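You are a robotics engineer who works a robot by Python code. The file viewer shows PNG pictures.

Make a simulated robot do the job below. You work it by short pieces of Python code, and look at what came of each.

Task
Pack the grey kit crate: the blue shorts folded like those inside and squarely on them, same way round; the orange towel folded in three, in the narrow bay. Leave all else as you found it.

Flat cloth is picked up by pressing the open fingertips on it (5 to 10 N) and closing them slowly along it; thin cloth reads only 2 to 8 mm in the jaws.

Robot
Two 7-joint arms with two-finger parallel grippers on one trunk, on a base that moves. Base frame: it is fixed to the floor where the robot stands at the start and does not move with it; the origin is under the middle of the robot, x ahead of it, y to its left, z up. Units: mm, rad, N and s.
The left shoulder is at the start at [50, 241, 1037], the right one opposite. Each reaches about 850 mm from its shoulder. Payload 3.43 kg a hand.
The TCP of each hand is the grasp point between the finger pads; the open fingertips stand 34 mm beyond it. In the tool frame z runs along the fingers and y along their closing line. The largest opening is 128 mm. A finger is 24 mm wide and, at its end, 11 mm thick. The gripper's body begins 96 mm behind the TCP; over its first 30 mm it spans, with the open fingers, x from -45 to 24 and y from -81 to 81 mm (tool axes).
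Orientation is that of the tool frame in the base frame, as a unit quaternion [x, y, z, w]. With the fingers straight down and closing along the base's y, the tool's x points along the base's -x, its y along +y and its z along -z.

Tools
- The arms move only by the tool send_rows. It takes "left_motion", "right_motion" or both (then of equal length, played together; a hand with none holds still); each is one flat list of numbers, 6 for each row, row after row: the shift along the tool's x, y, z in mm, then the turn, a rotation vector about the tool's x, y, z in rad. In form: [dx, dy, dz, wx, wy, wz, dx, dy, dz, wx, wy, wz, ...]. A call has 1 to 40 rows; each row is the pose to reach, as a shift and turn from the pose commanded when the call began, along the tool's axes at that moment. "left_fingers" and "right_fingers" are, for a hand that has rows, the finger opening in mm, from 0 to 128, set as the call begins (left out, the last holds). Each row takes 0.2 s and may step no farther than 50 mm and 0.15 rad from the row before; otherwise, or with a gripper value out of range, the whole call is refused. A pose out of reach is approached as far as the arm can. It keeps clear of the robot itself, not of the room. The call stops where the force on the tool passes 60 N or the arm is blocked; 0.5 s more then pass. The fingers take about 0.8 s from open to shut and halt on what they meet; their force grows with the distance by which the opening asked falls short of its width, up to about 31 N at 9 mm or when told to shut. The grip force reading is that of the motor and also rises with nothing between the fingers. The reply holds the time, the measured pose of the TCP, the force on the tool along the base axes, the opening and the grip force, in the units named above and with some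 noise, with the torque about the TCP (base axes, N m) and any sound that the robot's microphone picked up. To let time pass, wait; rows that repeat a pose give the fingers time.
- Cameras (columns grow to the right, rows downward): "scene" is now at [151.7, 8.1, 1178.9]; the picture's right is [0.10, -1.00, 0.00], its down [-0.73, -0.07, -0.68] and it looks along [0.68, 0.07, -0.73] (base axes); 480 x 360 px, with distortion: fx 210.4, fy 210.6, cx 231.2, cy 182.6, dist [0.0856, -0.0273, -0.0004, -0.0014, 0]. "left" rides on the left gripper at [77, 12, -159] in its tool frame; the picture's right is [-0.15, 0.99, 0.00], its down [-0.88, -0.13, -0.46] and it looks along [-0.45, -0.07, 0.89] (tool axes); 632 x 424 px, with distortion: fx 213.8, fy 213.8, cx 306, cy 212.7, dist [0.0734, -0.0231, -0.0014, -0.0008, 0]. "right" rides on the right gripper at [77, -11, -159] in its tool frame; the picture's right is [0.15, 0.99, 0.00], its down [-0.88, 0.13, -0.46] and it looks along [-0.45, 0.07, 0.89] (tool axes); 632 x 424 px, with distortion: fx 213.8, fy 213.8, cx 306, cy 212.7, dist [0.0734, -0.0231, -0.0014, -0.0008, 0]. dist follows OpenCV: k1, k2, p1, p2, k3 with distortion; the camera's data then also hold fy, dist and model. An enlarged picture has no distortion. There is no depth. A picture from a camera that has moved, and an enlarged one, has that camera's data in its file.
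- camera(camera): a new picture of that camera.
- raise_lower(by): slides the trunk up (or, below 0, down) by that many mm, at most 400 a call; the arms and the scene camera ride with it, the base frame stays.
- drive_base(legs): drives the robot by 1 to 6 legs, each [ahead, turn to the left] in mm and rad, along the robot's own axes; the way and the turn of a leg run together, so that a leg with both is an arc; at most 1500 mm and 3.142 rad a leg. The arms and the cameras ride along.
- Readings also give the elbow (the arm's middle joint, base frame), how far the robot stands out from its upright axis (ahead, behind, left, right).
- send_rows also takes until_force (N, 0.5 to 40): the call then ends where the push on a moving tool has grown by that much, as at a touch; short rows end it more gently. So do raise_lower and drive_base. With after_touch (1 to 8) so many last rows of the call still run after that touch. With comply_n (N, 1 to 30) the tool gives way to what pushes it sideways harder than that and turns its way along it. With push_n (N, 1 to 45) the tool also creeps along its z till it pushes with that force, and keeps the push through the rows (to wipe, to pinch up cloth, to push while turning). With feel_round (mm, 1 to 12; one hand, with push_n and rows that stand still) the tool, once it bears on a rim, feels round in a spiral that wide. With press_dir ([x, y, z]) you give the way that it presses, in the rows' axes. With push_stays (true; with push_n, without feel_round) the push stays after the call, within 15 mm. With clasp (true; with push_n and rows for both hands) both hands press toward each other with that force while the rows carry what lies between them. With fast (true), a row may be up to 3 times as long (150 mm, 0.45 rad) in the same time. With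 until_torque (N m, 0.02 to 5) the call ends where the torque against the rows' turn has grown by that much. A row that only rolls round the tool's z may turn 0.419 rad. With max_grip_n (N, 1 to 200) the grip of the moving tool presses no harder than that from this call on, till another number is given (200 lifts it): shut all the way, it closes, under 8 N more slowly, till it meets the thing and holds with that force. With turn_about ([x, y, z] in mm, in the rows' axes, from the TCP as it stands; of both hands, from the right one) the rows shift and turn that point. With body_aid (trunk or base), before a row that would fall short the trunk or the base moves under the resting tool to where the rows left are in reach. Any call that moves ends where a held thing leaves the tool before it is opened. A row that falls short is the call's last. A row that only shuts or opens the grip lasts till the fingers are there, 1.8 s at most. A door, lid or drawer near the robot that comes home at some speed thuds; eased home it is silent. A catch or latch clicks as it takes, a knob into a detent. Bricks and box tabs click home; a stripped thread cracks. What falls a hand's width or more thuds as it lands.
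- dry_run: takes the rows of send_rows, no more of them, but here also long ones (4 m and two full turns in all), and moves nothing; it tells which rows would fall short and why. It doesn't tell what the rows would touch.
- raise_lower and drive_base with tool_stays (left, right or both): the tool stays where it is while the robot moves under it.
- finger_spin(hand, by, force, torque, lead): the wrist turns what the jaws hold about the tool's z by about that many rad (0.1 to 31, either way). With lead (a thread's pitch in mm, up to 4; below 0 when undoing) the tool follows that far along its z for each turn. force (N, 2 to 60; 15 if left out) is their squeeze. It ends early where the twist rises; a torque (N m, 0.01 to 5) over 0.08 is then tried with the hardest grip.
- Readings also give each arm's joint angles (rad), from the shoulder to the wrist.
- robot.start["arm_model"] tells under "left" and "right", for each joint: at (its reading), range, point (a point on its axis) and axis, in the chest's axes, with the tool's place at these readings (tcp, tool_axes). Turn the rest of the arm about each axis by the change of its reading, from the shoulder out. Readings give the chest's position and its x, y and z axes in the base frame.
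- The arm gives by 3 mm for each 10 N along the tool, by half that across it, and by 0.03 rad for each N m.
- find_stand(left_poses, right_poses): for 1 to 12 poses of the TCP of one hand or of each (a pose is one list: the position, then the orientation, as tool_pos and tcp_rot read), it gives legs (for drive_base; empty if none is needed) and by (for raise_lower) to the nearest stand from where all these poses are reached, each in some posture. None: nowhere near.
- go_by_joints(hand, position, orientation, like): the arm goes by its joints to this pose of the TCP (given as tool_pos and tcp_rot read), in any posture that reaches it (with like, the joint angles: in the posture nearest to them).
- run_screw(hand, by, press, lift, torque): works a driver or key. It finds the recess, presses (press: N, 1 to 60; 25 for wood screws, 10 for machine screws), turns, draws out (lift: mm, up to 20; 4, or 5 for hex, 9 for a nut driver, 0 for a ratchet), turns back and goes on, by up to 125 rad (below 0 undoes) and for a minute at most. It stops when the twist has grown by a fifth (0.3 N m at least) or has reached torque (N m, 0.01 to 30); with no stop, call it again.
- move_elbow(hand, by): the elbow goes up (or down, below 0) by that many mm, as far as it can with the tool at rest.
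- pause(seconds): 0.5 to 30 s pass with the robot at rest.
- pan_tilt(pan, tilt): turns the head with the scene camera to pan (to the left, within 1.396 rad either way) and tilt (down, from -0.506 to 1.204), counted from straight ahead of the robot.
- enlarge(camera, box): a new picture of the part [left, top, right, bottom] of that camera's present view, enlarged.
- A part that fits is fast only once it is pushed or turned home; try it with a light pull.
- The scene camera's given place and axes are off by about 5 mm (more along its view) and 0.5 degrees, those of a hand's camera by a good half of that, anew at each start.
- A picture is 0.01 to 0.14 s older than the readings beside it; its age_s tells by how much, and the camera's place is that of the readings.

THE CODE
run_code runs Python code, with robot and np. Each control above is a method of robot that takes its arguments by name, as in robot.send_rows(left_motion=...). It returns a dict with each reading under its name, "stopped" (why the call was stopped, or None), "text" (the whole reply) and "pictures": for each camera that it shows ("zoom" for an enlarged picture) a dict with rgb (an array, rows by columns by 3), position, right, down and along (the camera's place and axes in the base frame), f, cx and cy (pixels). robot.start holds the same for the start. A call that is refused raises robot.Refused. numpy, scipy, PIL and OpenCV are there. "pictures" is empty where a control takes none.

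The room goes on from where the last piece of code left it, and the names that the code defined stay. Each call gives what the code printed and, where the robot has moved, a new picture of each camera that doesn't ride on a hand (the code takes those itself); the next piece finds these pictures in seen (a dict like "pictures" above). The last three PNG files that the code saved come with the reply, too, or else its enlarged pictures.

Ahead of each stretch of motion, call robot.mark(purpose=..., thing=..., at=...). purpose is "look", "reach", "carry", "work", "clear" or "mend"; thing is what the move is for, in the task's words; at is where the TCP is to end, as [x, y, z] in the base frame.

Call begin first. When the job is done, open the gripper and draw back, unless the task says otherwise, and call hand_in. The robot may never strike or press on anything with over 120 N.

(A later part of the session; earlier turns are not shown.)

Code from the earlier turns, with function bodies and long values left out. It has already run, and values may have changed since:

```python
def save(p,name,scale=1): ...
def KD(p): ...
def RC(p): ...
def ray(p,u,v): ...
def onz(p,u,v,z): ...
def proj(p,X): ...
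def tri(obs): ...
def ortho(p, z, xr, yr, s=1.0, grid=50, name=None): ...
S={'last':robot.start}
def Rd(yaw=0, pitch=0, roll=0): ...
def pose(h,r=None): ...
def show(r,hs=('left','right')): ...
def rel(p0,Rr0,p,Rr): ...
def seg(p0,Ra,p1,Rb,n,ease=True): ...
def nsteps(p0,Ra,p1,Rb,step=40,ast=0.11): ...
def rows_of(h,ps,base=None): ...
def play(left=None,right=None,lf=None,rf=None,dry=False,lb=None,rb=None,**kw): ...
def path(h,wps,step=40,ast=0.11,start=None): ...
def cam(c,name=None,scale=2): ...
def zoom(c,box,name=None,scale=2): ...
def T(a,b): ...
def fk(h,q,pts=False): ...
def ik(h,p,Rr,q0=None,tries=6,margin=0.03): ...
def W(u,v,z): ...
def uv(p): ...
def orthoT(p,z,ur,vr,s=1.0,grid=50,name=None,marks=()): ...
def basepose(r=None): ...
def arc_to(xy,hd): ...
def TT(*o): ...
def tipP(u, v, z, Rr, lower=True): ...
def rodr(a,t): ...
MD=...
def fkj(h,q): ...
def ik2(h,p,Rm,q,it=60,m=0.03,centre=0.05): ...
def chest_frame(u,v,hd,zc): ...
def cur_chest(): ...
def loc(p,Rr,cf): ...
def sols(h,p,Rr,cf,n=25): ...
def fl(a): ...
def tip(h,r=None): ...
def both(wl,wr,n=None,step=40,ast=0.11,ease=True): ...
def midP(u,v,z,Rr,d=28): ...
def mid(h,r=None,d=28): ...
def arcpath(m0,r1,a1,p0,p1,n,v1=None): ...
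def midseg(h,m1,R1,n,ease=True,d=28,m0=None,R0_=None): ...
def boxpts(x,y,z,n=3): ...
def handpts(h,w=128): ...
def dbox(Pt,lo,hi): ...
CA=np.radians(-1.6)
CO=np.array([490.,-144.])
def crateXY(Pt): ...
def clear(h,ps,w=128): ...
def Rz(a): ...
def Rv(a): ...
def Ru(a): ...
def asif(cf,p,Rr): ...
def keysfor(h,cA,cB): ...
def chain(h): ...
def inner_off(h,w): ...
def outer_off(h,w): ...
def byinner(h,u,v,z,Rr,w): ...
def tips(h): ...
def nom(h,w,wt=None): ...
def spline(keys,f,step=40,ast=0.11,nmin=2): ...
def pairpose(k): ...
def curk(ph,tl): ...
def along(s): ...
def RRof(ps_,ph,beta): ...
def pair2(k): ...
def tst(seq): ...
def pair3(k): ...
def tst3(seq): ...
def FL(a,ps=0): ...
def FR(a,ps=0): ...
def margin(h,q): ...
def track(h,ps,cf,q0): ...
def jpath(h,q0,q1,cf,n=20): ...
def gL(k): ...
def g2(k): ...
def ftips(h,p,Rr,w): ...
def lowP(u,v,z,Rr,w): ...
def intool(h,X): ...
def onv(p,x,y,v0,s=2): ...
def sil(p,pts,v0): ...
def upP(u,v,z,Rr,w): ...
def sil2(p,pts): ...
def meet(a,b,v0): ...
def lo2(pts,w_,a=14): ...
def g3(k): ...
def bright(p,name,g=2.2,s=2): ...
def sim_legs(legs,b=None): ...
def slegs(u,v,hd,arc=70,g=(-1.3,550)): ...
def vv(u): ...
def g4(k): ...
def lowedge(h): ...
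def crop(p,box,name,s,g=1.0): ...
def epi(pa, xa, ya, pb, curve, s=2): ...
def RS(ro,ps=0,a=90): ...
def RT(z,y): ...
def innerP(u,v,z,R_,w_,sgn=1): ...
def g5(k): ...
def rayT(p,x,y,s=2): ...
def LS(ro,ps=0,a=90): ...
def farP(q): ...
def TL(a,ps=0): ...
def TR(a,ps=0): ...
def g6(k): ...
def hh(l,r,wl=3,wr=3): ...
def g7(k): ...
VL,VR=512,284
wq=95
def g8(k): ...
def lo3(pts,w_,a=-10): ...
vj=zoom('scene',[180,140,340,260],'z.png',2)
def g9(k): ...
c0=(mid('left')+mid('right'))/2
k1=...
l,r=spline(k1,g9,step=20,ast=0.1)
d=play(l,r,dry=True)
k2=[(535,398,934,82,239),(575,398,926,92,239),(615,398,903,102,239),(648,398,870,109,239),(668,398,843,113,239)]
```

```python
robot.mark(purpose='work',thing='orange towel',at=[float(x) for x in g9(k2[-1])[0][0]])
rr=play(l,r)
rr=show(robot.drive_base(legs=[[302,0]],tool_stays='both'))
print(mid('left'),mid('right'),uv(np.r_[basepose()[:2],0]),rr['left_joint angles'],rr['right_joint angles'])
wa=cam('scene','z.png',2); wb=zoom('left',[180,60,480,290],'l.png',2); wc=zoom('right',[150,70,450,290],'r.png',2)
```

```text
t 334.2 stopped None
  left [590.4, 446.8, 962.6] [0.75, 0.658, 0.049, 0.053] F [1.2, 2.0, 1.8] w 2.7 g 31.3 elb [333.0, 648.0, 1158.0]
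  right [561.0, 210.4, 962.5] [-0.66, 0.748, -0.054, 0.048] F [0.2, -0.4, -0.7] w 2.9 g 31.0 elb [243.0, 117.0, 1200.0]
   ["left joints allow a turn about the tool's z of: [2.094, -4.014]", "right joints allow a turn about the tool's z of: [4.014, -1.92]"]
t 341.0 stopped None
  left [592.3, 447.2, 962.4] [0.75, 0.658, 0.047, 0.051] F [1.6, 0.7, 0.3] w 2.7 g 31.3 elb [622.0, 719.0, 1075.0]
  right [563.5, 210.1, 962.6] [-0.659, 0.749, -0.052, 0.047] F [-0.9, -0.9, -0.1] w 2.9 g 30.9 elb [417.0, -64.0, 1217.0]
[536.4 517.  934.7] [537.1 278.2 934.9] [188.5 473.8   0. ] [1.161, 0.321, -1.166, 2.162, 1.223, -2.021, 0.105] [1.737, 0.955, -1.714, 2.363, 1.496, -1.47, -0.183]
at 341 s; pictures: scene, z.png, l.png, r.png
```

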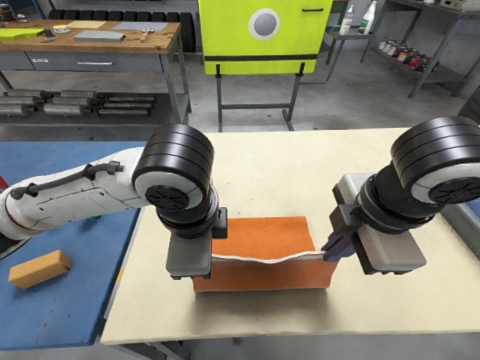

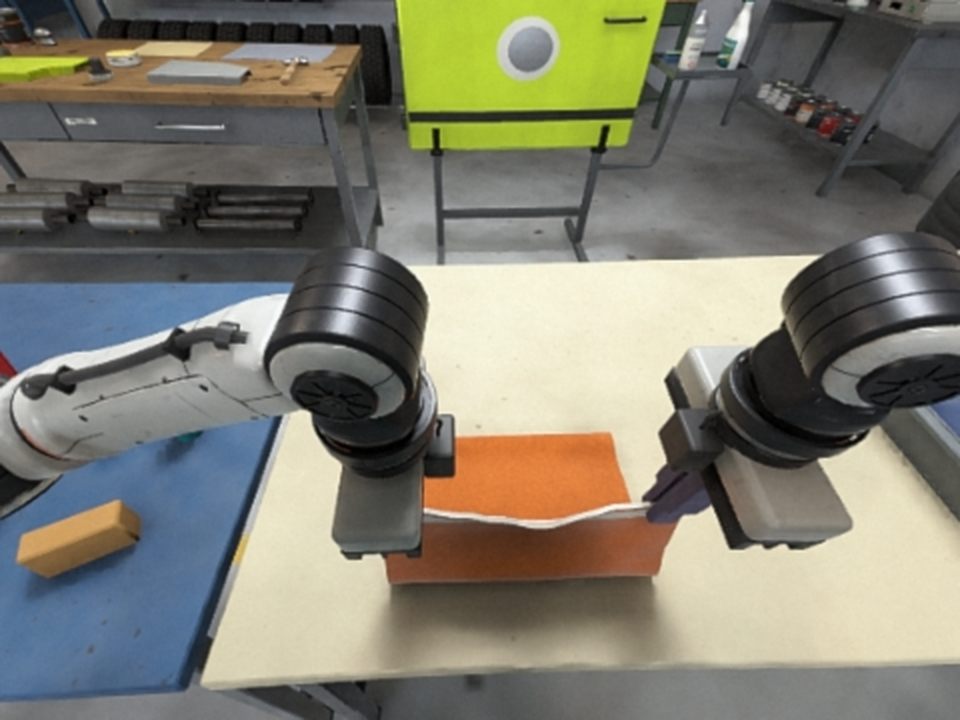

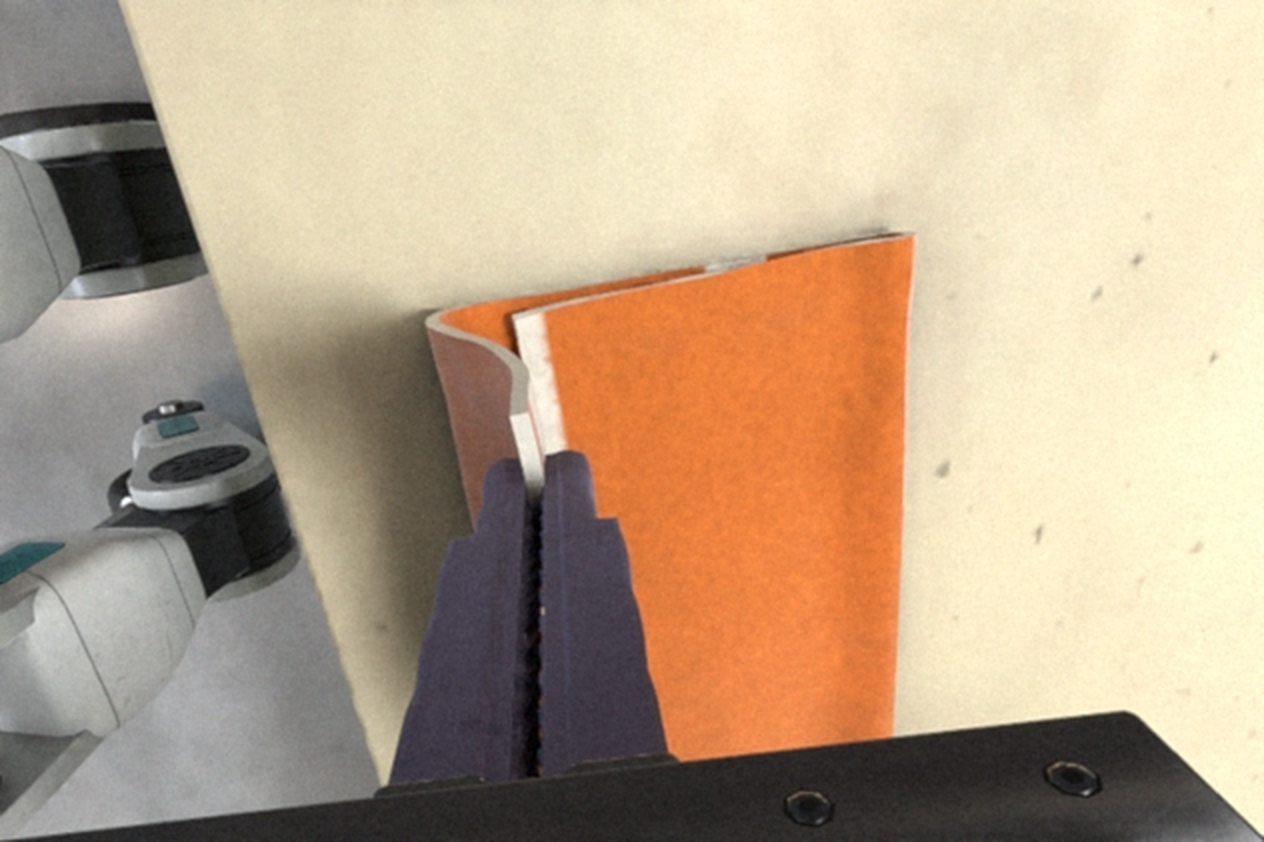

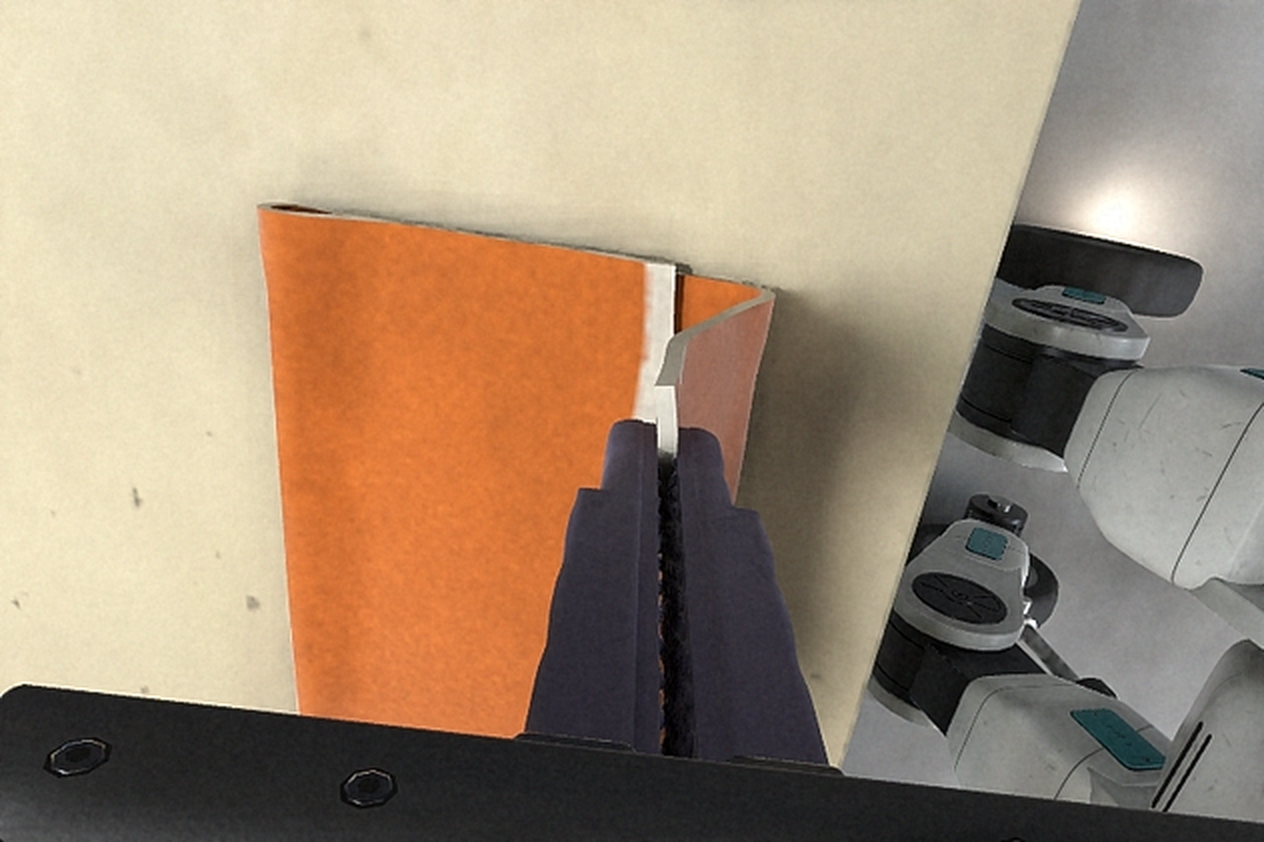

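```python
from PIL import Image
ps=robot.camera(camera='scene')['pictures']['scene']
pl=robot.camera(camera='left')['pictures']['left']
rr=robot.camera(camera='right'); pr=rr['pictures']['right']
print(rr['text'])
Image.fromarray(ps['rgb']).resize((960,720),Image.LANCZOS).save('s.png')
Image.fromarray(pl['rgb']).resize((1264,848),Image.LANCZOS).save('l.png')
Image.fromarray(pr['rgb']).resize((1264,848),Image.LANCZOS).save('r.png')
```

```text
taken
at 341 s; pictures: s.png, l.png, r.png
```

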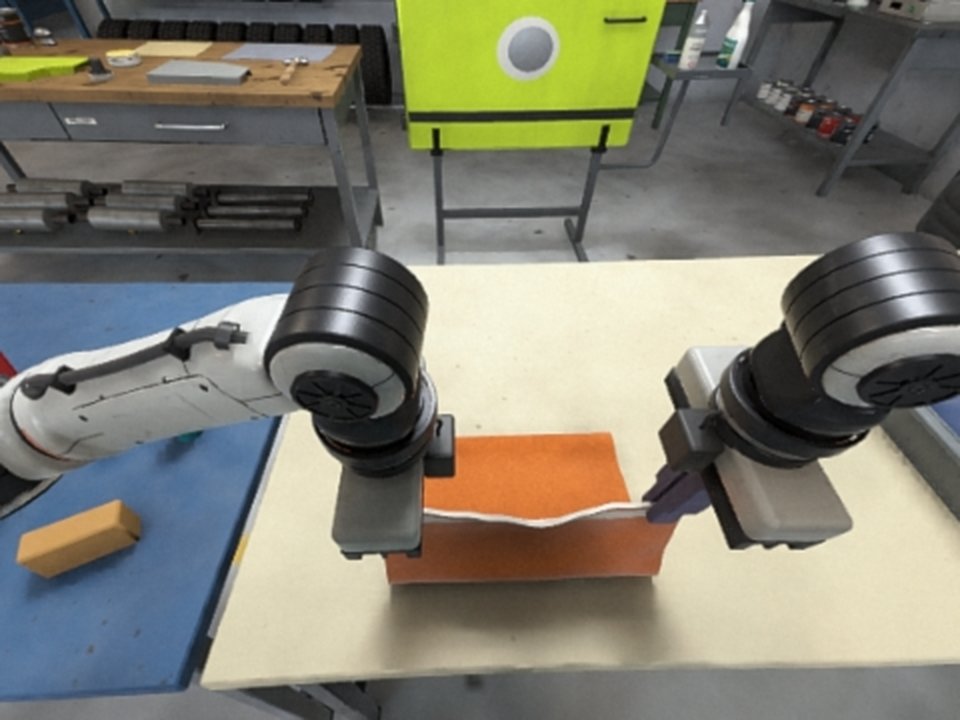

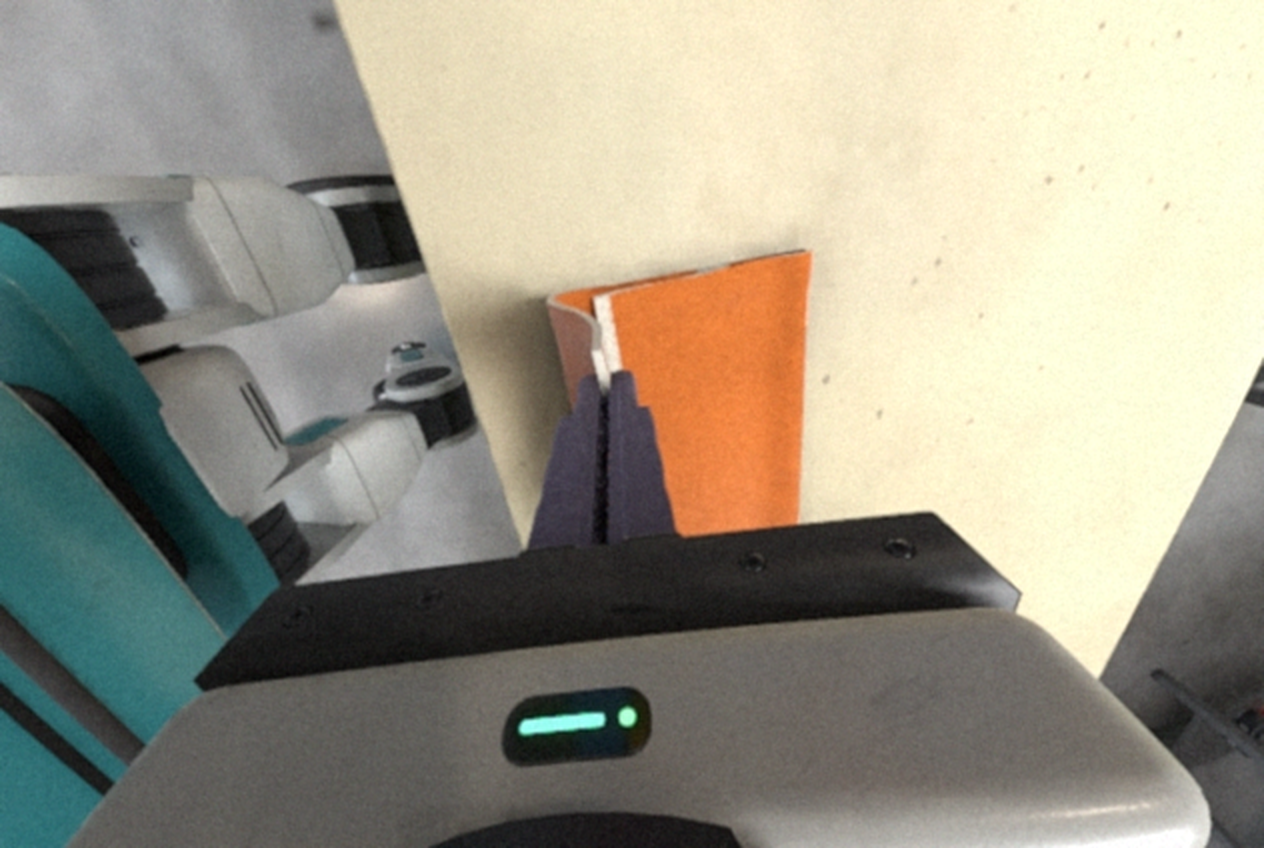

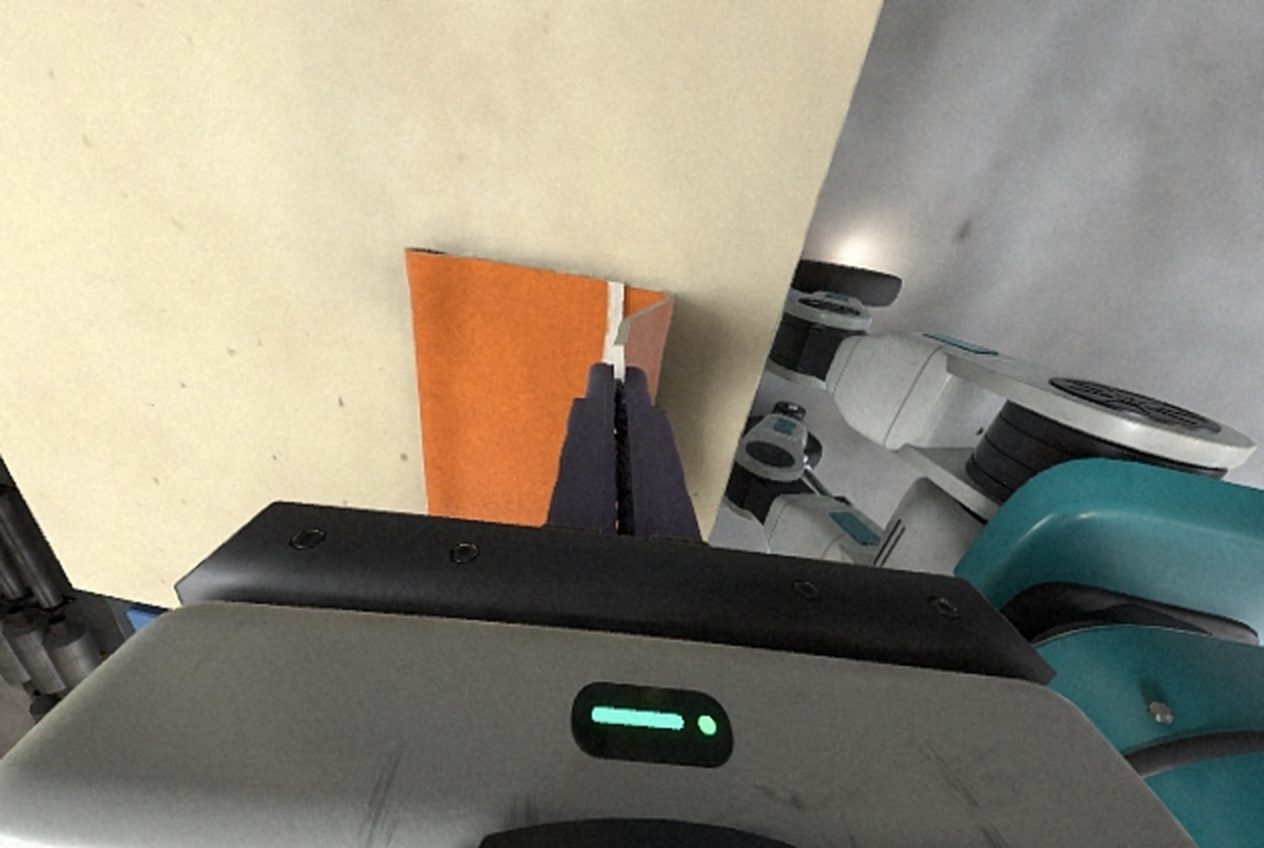

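```python
k2=[(535,398,934,82,239),(575,398,926,92,239),(615,398,903,102,239),(648,398,870,109,239),(668,398,843,113,239)]
l,r=spline(k2,g9,step=30)
print(len(l)); play(l,r,dry=True)
print(hh(l,r)); clear('left',l,3); clear('right',r,3)
print(mid('left'),mid('right'))
```

```text
8
every row is in reach
[103, 103, 103, 103, 103, 103, 103, 103]
left clear (table,crate) {'cam': (194, 721), 'body': (125, 614), 'wrist': (203, 629), 'fing': (33, 639)}
right clear (table,crate) {'cam': (194, 339), 'body': (125, 398), 'wrist': (203, 401), 'fing': (33, 400)}
[536.4 517.  934.7] [537.1 278.2 934.9]
at 341 s; pictures: scene
```

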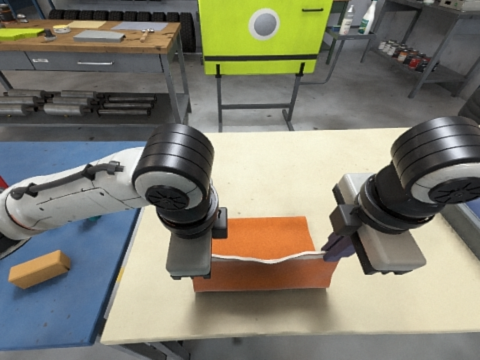

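```python
robot.mark(purpose='work',thing='orange towel',at=[float(x) for x in r[-1][0]])
play(l,r)
pl=cam('left','l.png'); pr=cam('right','r.png'); ps=cam('scene','s.png')
print(mid('left'),mid('right'))
```

```text
t 343.2 stopped None
  left [736.8, 430.5, 868.9] [0.733, 0.651, -0.132, -0.148] F [-0.5, -0.3, 1.3] w 2.7 g 30.8 elb [632.9, 648.0, 1107.0]
  right [708.1, 192.6, 868.7] [-0.65, 0.733, 0.149, -0.133] F [-1.5, 0.6, -1.6] w 2.9 g 31.7 elb [534.0, 58.0, 1154.0]
   ["left joints allow a turn about the tool's z of: [2.269, -3.665]", "right joints allow a turn about the tool's z of: [4.014, -1.92]"]
[667.1 518.2 843.1] [667.9 278.6 842.9]
at 343 s; pictures: scene, l.png, r.png, s.png
```

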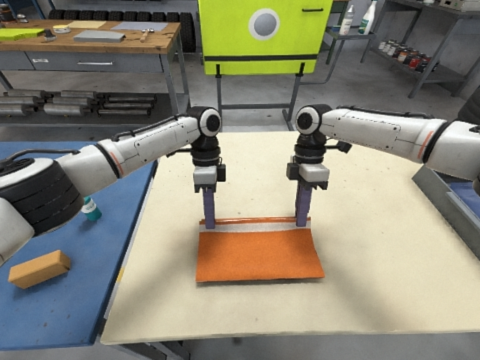

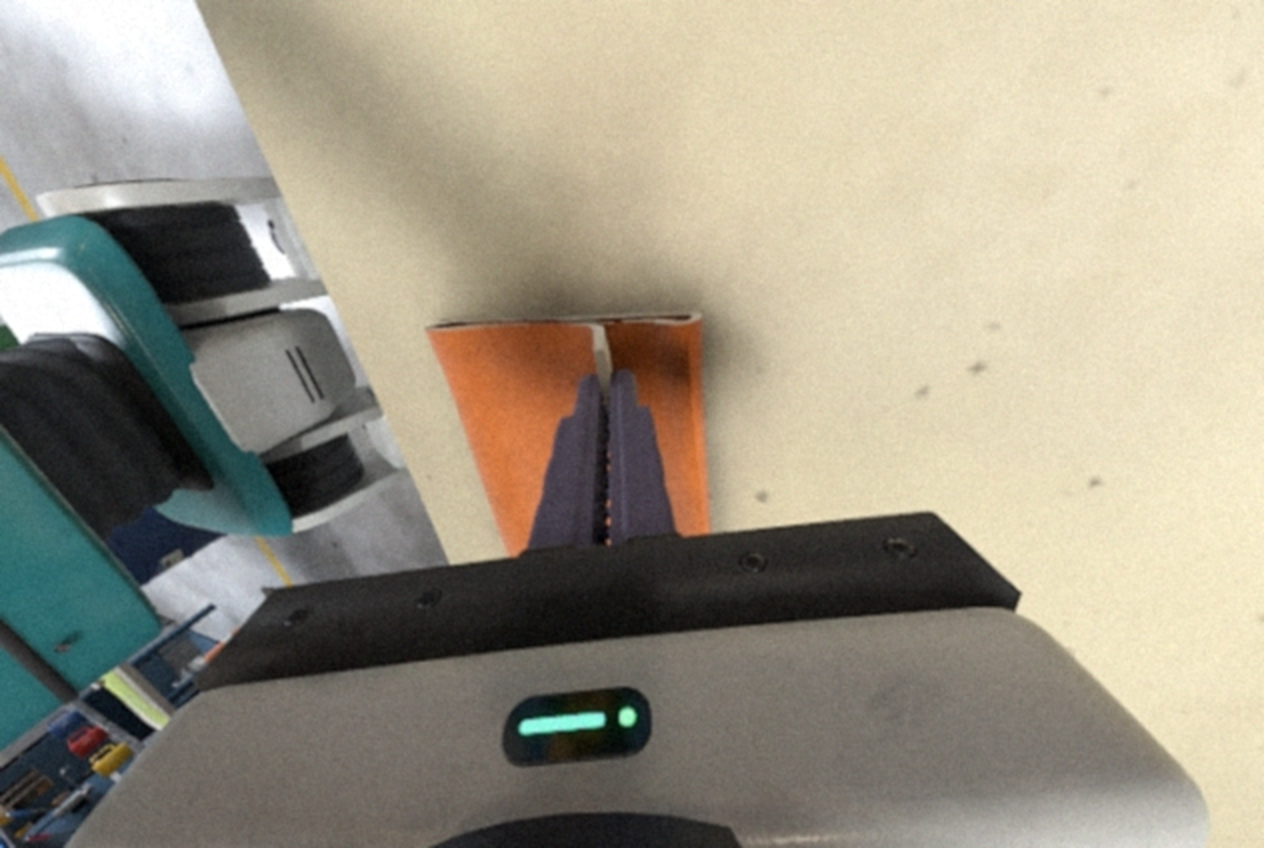

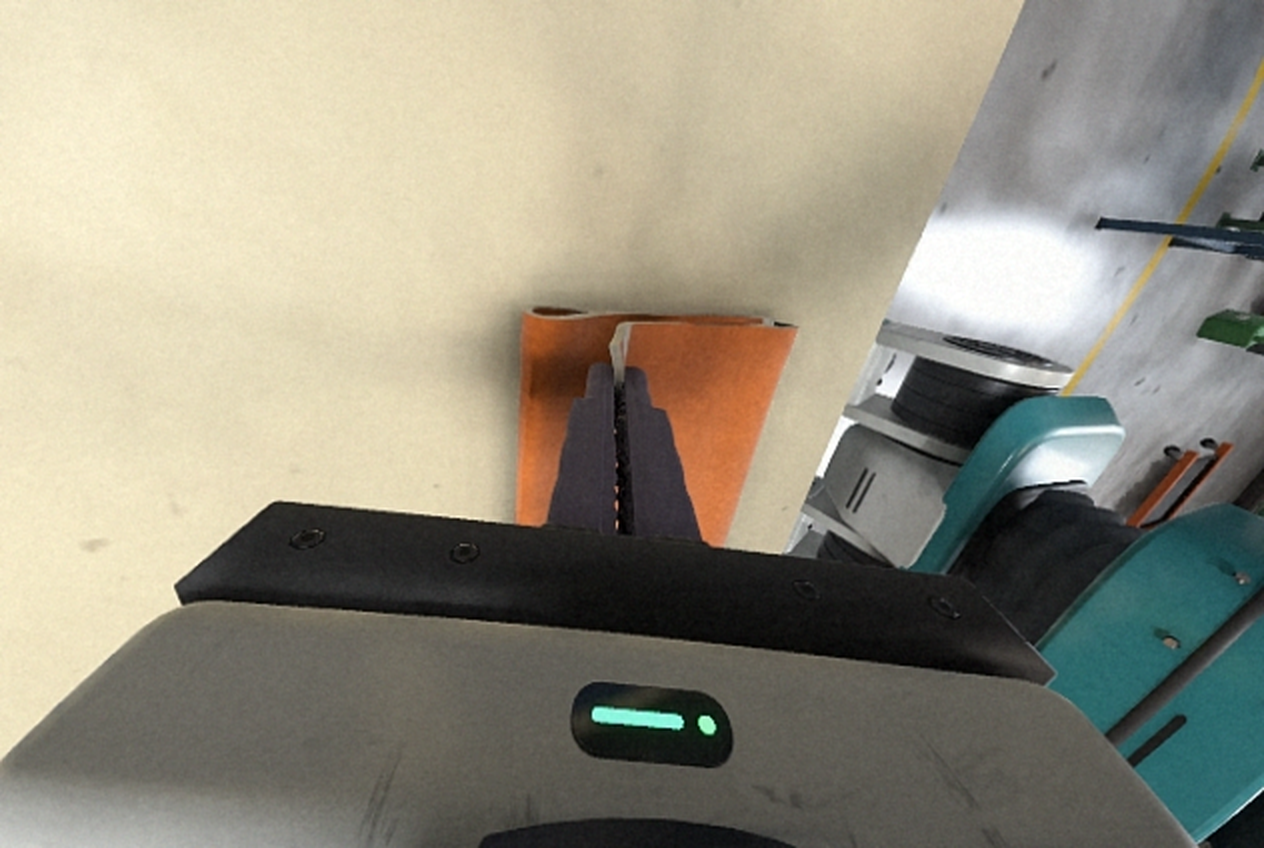

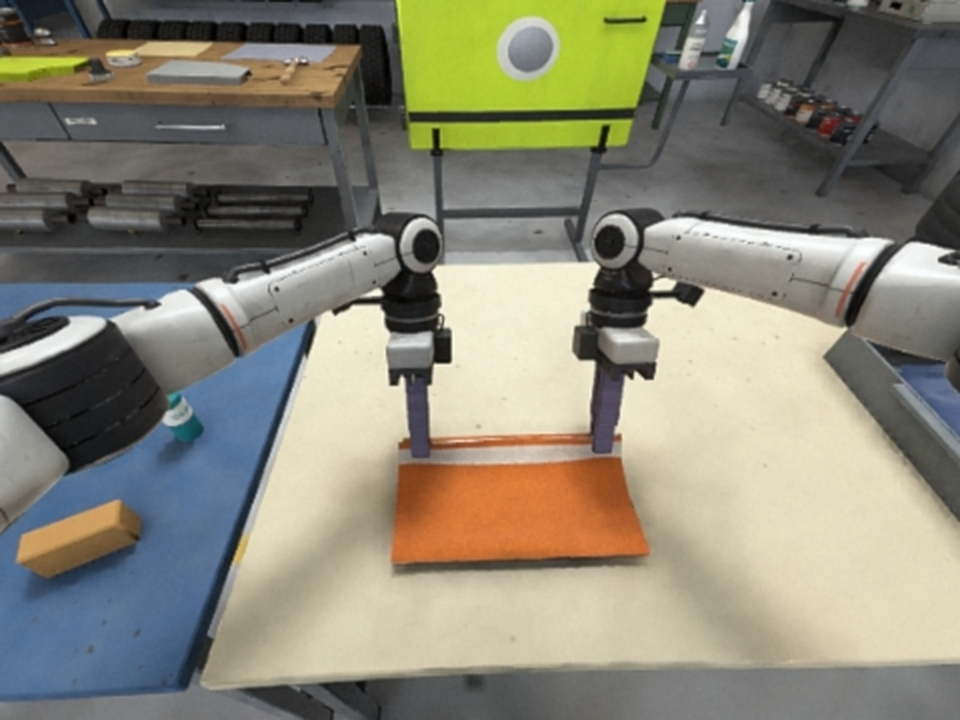

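```python
zl=zoom('left',[200,130,380,250],'zl.png',2)
zr=zoom('right',[240,130,420,250],'zr.png',2)
zs=zoom('scene',[180,195,340,315],'zs.png',2)
print(zl['rgb'].shape,zs['rgb'].shape)
```

```text
(421, 632, 3) (358, 480, 3)
at 343 s; pictures: zl.png, zr.png, zs.png
```

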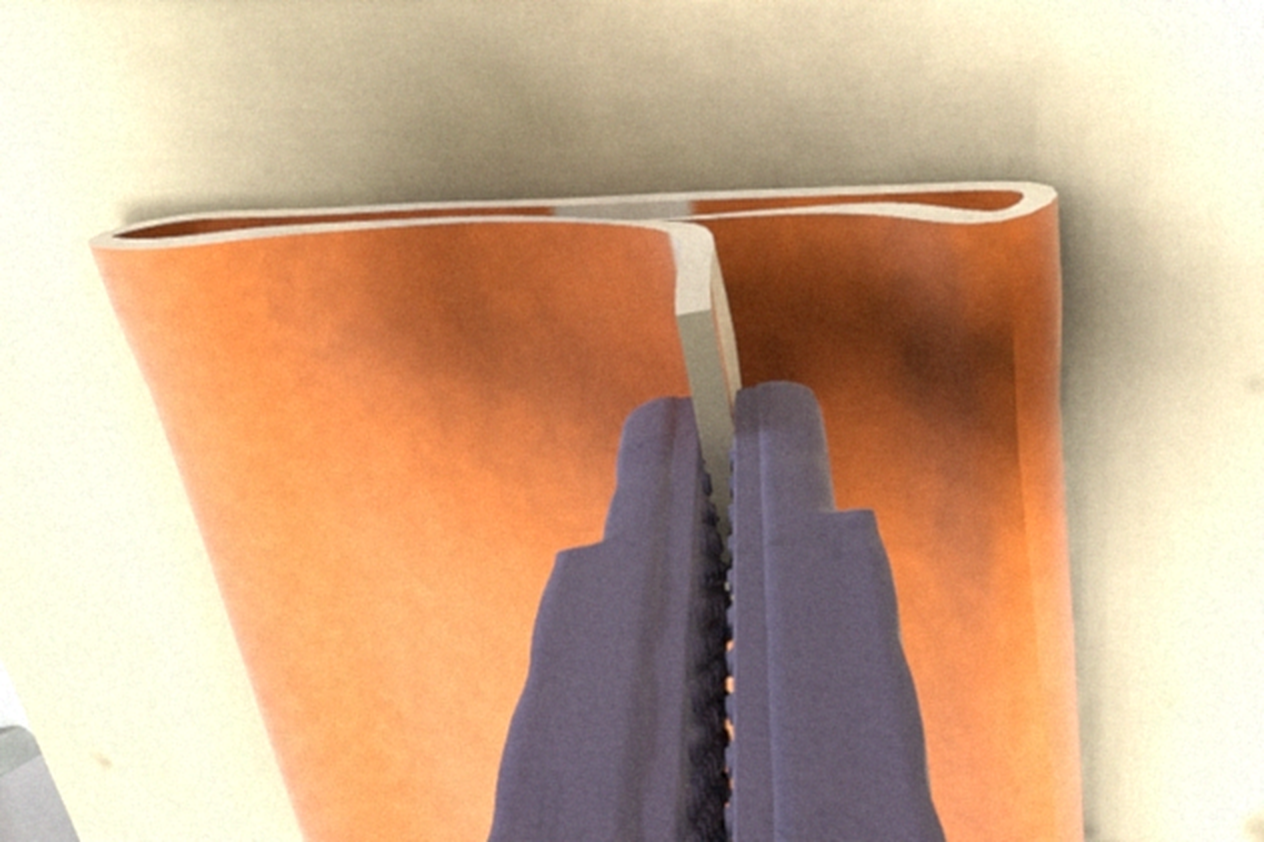

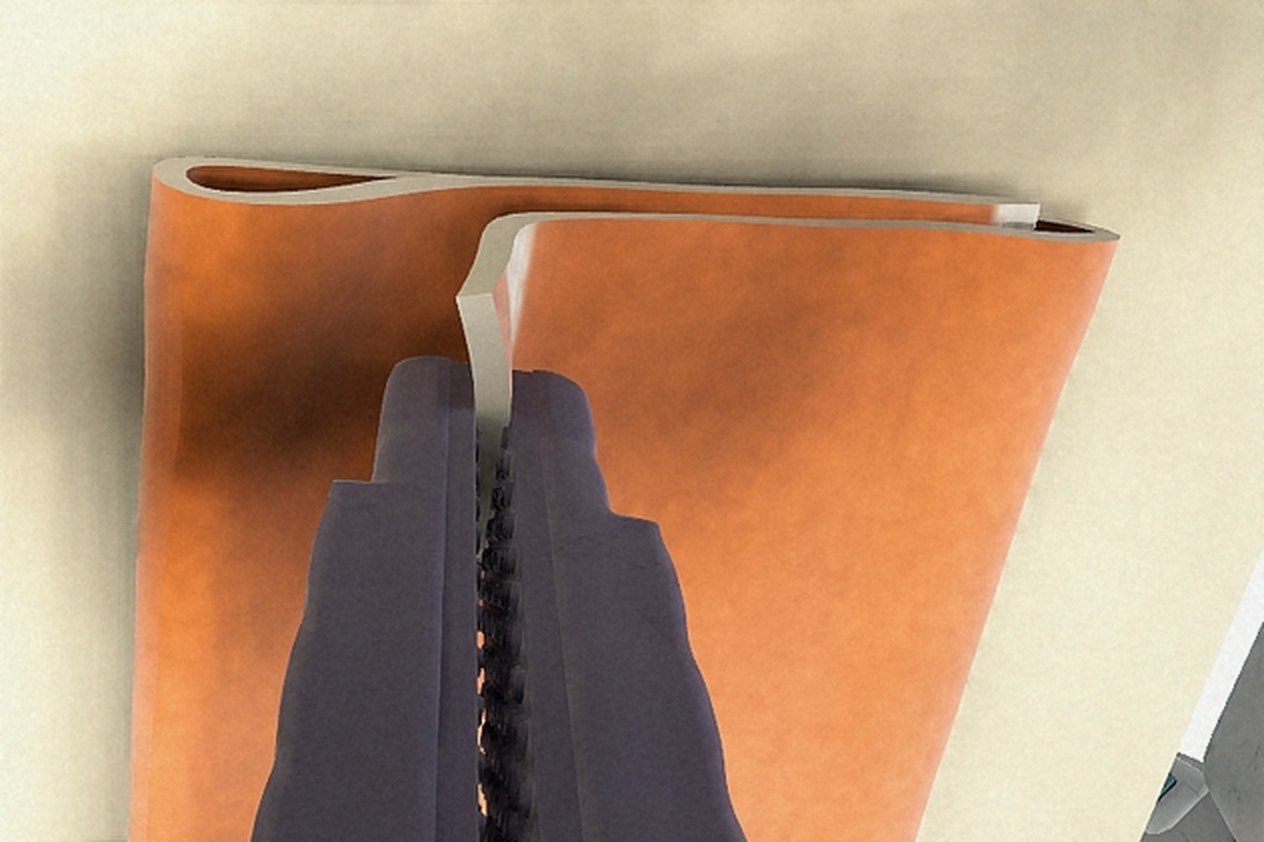

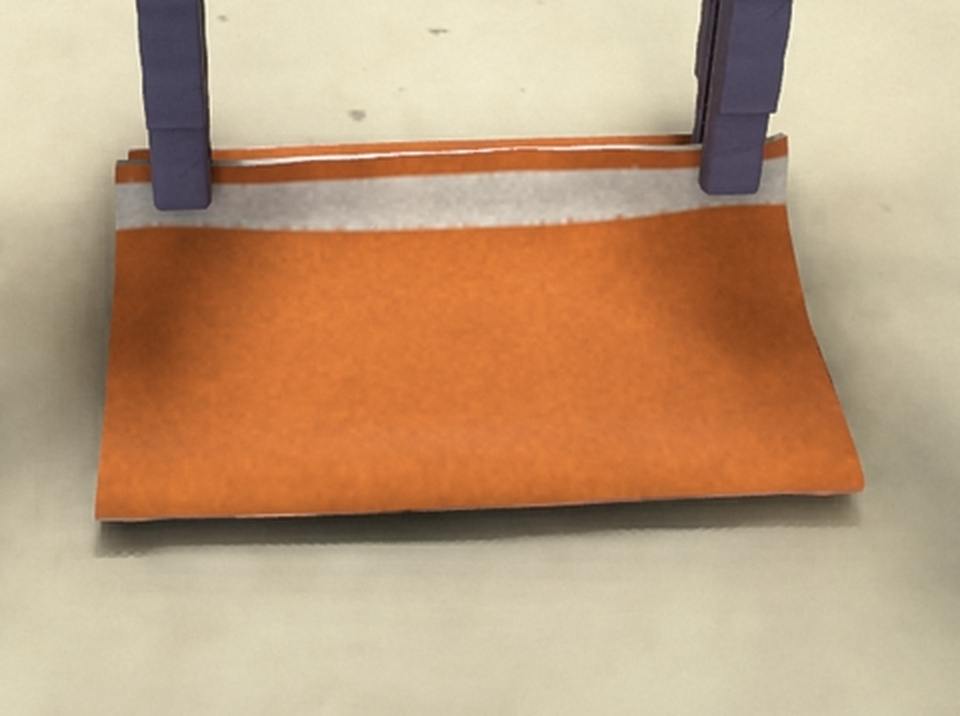

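```python
print('apexB L',TT((zl,92,243,2),(zs,97,518,2)))
print('apexB R',TT((zr,1118,236,2),(zs,863,488,2)))
print('hemB L',TT((zl,678,315,2),(zs,117,164,2)))
print('hemB R',TT((zr,493,294,2),(zs,788,138,2)))
def onv(p,x,y,v,s=2):
    o,d=rayT(p,x,y,s); return o+d*(v-o[1])/d[1]
for n,p,x,y,z in [('hemA R',zr,1038,205,806),('apexA R',zr,153,178,813),('apexA L',zl,1057,195,813),('apexB L',zl,92,243,818),('apexB R',zr,1118,236,818)]:
    print(n,uv(onz(p,x/2,y/2,z)))
```

```text
apexB L (array([531.5, 547. , 813.5]), [4.4, 4.4])
apexB R (array([533.6, 250.8, 814.7]), [1.1, 1.1])
hemB L (array([667.3, 546.2, 855.4]), [3.7, 3.7])
hemB R (array([672.8, 251.2, 854.4]), [1.4, 1.4])
hemA R [546.3 249.1 806. ]
apexA R [704.9 251.  813. ]
apexA L [704.6 543.9 813. ]
apexB L [537.9 544.  818. ]
apexB R [538.1 250.9 818. ]
at 343 s; pictures: none, as the robot has not moved
```

```python
print(CO,np.degrees(CA))
def C2T(x,y):
    c,s=np.cos(CA),np.sin(CA); return CO+np.array([x*c-y*s,x*s+y*c])
print([C2T(*p).round() for p in [(5,-392),(370,-392),(5,-619),(370,-619),(187.5,-505)]])
def gP(u,v,z,a,ps,sep):
    c=W(u,v,z); Rp=Rz(ps); Rl,Rr=FL(a,ps),FR(a,ps)
    return [(c+Rp.apply(W(0,sep/2,0))-28*Rl.as_matrix()[:,2],Rl),(c+Rp.apply(W(0,-sep/2,0))-28*Rr.as_matrix()[:,2],Rr)]
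qL=np.array(S['last']['left_joint angles']); qR=np.array(S['last']['right_joint angles'])
def lay_keys(sgn):
    ps=-92 if sgn<0 else 88
    ys=[-560,-555,-540,-500,-462] if sgn<0 else [-451,-456,-471,-511,-549]
    zs=[1050,940,915,860,818]; as_=[55,55,55,55,52]
    return [(*C2T(187.5,y),z,a,ps,200) for y,z,a in zip(ys,zs,as_)]
res=[]
for sgn,hds,us,vs in [(-1,[-30,-45,-60,-75],[100,150,200],[-100,-200,-300,-400])]:
  K=lay_keys(sgn)
  for hd in hds:
    for u in us:
      for v in vs:
        for zc in [1187]:
            cf=chest_frame(u,v,hd,zc)
            # start from a neutral carry pose and yaw to the lay pose
            c0=np.array([u,v])+480*np.array([np.cos(np.radians(hd)),np.sin(np.radians(hd))])
            keys=[(*c0,1050,55,hd,200)]+K
            L,R_=spline(keys,lambda k:gP(*k),step=80,ast=0.25)
            eL,mL,oL=track('left',L,cf,qL); eR,mR,oR=track('right',R_,cf,qR)
            res.append((hd,u,v,round(eL,1),round(mL,2),round(eR,1),round(mR,2)))
for x in res:
    if x[3]<2 and x[5]<2: print(x)
```

```text
[ 490. -144.] -1.6
[array([ 484., -536.]), array([ 849., -546.]), array([ 478., -763.]), array([ 843., -773.]), array([ 663., -654.])]
(-30, 150, -400, np.float64(0.0), np.float64(0.44), np.float64(0.0), np.float64(0.03))
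(-30, 200, -300, np.float64(0.1), np.float64(0.3), np.float64(0.0), np.float64(0.25))
(-30, 200, -400, np.float64(0.0), np.float64(0.43), np.float64(0.0), np.float64(0.07))
(-45, 200, -300, np.float64(0.0), np.float64(0.45), np.float64(0.0), np.float64(0.06))
at 343 s; pictures: none, as the robot has not moved
```

```python
import itertools,time
t0=time.time()
def lay_keys(sgn,a=55,sep=200):
    ps=-91.6 if sgn<0 else 88.4
    ys=[-560,-555,-540,-500,-462] if sgn<0 else [-451,-456,-471,-511,-549]
    zs=[1020,940,915,860,818]
    return [(*C2T(187.5,y),z,a,ps,sep) for y,z in zip(ys,zs)]
def evalstand(sgn,hd,u,v,zc,a=55,sep=200):
    cf=chest_frame(u,v,hd,zc); K=lay_keys(sgn,a,sep)
    c0=np.array([u,v])+480*np.array([np.cos(np.radians(hd)),np.sin(np.radians(hd))])
    L,R_=spline([(*c0,1020,a,hd,sep)]+K,lambda k:gP(*k),step=100,ast=0.3)
    eL,mL,oL=track('left',L,cf,qL); eR,mR,oR=track('right',R_,cf,qR)
    return eL,mL,eR,mR,oL,oR
out=[]
for hd,u,v,a in itertools.product([-10,-20,-30,-40],[150,190],[-300,-380,-460,-540],[55,68]):
    eL,mL,eR,mR,oL,oR=evalstand(-1,hd,u,v,1187,a)
    if eL<2 and eR<2: print(hd,u,v,a,'mL %.2f mR %.2f'%(mL,mR),np.round(oL[-1][0],2),np.round(oR[-1][0],2))
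print(time.time()-t0)
print(MD['left'][5],MD['right'][5])
```

```text
-10 150 -540 55 mL 0.38 mR 0.05 [ 1.14  0.3  -1.19  0.87  1.63 -1.14 -2.62] [ 1.46 -0.36 -2.01  1.05  1.5  -1.76  1.27]
-10 150 -540 68 mL 0.21 mR 0.24 [ 1.26  0.19 -1.33  0.8   1.53 -1.23 -2.47] [ 1.54 -0.16 -1.96  1.3   1.55 -1.57  1.32]
-10 190 -460 55 mL 0.30 mR 0.23 [ 1.15  0.19 -1.28  0.95  1.56 -1.05 -2.41] [ 1.59 -0.1  -2.09  1.51  1.55 -1.66  1.46]
-10 190 -540 55 mL 0.41 mR 0.07 [ 1.11  0.42 -1.26  1.16  1.6  -1.07 -2.45] [ 1.52 -0.33 -2.04  1.24  1.58 -1.73  1.43]
-10 190 -540 68 mL 0.40 mR 0.27 [ 1.25  0.32 -1.4   1.1   1.52 -1.19 -2.29] [ 1.58 -0.14 -1.98  1.48  1.57 -1.55  1.46]
-20 150 -460 55 mL 0.44 mR 0.08 [ 1.12  0.41 -1.21  1.    1.58 -1.05 -2.42] [ 1.48 -0.33 -2.02  1.11  1.42 -1.72  1.15]
-20 150 -460 68 mL 0.28 mR 0.26 [ 1.25  0.28 -1.33  0.88  1.49 -1.19 -2.3 ] [ 1.54 -0.14 -1.94  1.31  1.47 -1.55  1.16]
-20 150 -540 68 mL 0.40 mR 0.04 [ 1.22  0.53 -1.35  1.13  1.54 -1.18 -2.3 ] [ 1.45 -0.36 -1.88  1.08  1.43 -1.64  1.16]
-20 190 -380 55 mL 0.32 mR 0.24 [ 1.15  0.24 -1.28  0.98  1.51 -0.98 -2.25] [ 1.58 -0.06 -2.08  1.51  1.42 -1.65  1.28]
-20 190 -460 55 mL 0.42 mR 0.12 [ 1.11  0.5  -1.28  1.24  1.54 -0.99 -2.25] [ 1.53 -0.28 -2.05  1.32  1.48 -1.7   1.31]
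-20 190 -460 68 mL 0.40 mR 0.31 [ 1.24  0.38 -1.4   1.14  1.47 -1.15 -2.12] [ 1.57 -0.09 -1.97  1.5   1.49 -1.54  1.29]
-20 190 -540 68 mL 0.39 mR 0.08 [ 1.22  0.62 -1.4   1.36  1.51 -1.14 -2.15] [ 1.52 -0.32 -1.94  1.29  1.52 -1.59  1.31]
-30 150 -380 55 mL 0.48 mR 0.09 [ 1.12  0.48 -1.22  1.04  1.54 -0.98 -2.27] [ 1.46 -0.31 -1.98  1.09  1.29 -1.68  0.97]
-30 150 -460 68 mL 0.41 mR 0.05 [ 1.21  0.61 -1.35  1.19  1.5  -1.14 -2.14] [ 1.47 -0.35 -1.9   1.09  1.4  -1.58  0.99]
-30 190 -300 55 mL 0.28 mR 0.26 [ 1.16  0.28 -1.27  0.94  1.46 -0.94 -2.14] [ 1.53 -0.04 -2.03  1.43  1.27 -1.63  1.04]
-30 190 -380 55 mL 0.46 mR 0.16 [ 1.11  0.56 -1.3   1.26  1.48 -0.92 -2.08] [ 1.52 -0.24 -2.03  1.32  1.35 -1.67  1.12]
-30 190 -380 68 mL 0.41 mR 0.32 [ 1.24  0.42 -1.39  1.13  1.43 -1.13 -1.99] [ 1.55 -0.07 -1.95  1.45  1.4  -1.53  1.07]
-30 190 -460 68 mL 0.40 mR 0.12 [ 1.21  0.68 -1.4   1.39  1.46 -1.11 -1.98] [ 1.52 -0.28 -1.94  1.32  1.45 -1.57  1.14]
-40 150 -300 55 mL 0.54 mR 0.07 [ 1.12  0.54 -1.22  1.03  1.51 -0.93 -2.15] [ 1.4  -0.34 -1.91  0.96  1.12 -1.63  0.71]
-40 150 -380 68 mL 0.42 mR 0.04 [ 1.2   0.67 -1.33  1.19  1.47 -1.11 -2.02] [ 1.42 -0.37 -1.84  1.    1.28 -1.57  0.75]
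-40 190 -300 55 mL 0.52 mR 0.17 [ 1.12  0.6  -1.29  1.23  1.44 -0.88 -1.96] [ 1.47 -0.23 -1.98  1.23  1.19 -1.64  0.87]
-40 190 -300 68 mL 0.36 mR 0.31 [ 1.23  0.45 -1.35  1.07  1.4  -1.12 -1.91] [ 1.5  -0.09 -1.9   1.3   1.31 -1.51  0.79]
-40 190 -380 55 mL 0.45 mR 0.03 [ 1.06  0.86 -1.3   1.48  1.48 -0.84 -1.96] [ 1.23 -0.37 -1.74  1.13  0.9  -1.88  0.85]
-40 190 -380 68 mL 0.42 mR 0.13 [ 1.2   0.72 -1.38  1.38  1.42 -1.09 -1.86] [ 1.5  -0.27 -1.91  1.26  1.35 -1.54  0.91]
19.603209257125854
[[-1.15  2.97]
 [-0.4   2.57]
 [-2.57  2.57]
 [ 0.03  2.51]
 [-2.86  2.86]
 [-2.01  2.01]
 [-3.    3.  ]] [[-1.15  2.97]
 [-0.4   2.57]
 [-2.57  2.57]
 [ 0.03  2.51]
 [-2.86  2.86]
 [-2.01  2.01]
 [-3.    3.  ]]
at 343 s; pictures: none, as the robot has not moved
```

```python
k3=[(667.5,398.4,843,113,239),(680,398.4,850,110,239),(684,398.4,866,104,234),(662,398,880,96,215),(640,398,872,90,200)]
l,r=spline(k3,g9,step=22)
l=[pose('left')]*2+l; r=[pose('right')]*2+r
d=play(l,r,dry=True); print(len(l),min(hh(l,r,44,44)))
if 'every row' in d['text']:
    robot.mark(purpose='clear',thing='orange towel',at=[float(x) for x in r[-1][0]])
    play(l,r,44,44)
    zl=zoom('left',[200,110,420,257],'zl.png',2)
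    zr=zoom('right',[200,110,420,257],'zr.png',2)
    zs=zoom('scene',[180,195,340,315],'zs.png',2)
```

```text
every row is in reach
8 64
t 345.7 stopped None
  left [697.0, 414.7, 900.0] [0.75, 0.661, 0.0, 0.0] F [0.6, 1.6, 2.2] w 44.1 g 0.1 elb [636.0, 709.0, 1117.0]
  right [673.3, 216.5, 900.1] [-0.659, 0.752, 0.002, 0.001] F [-0.7, 0.2, 0.0] w 44.1 g 0.0 elb [485.0, -12.0, 1190.0]
   ["left joints allow a turn about the tool's z of: [2.618, -3.316]", "right joints allow a turn about the tool's z of: [3.491, -2.443]"]
at 346 s; pictures: scene, zl.png, zr.png, zs.png
```

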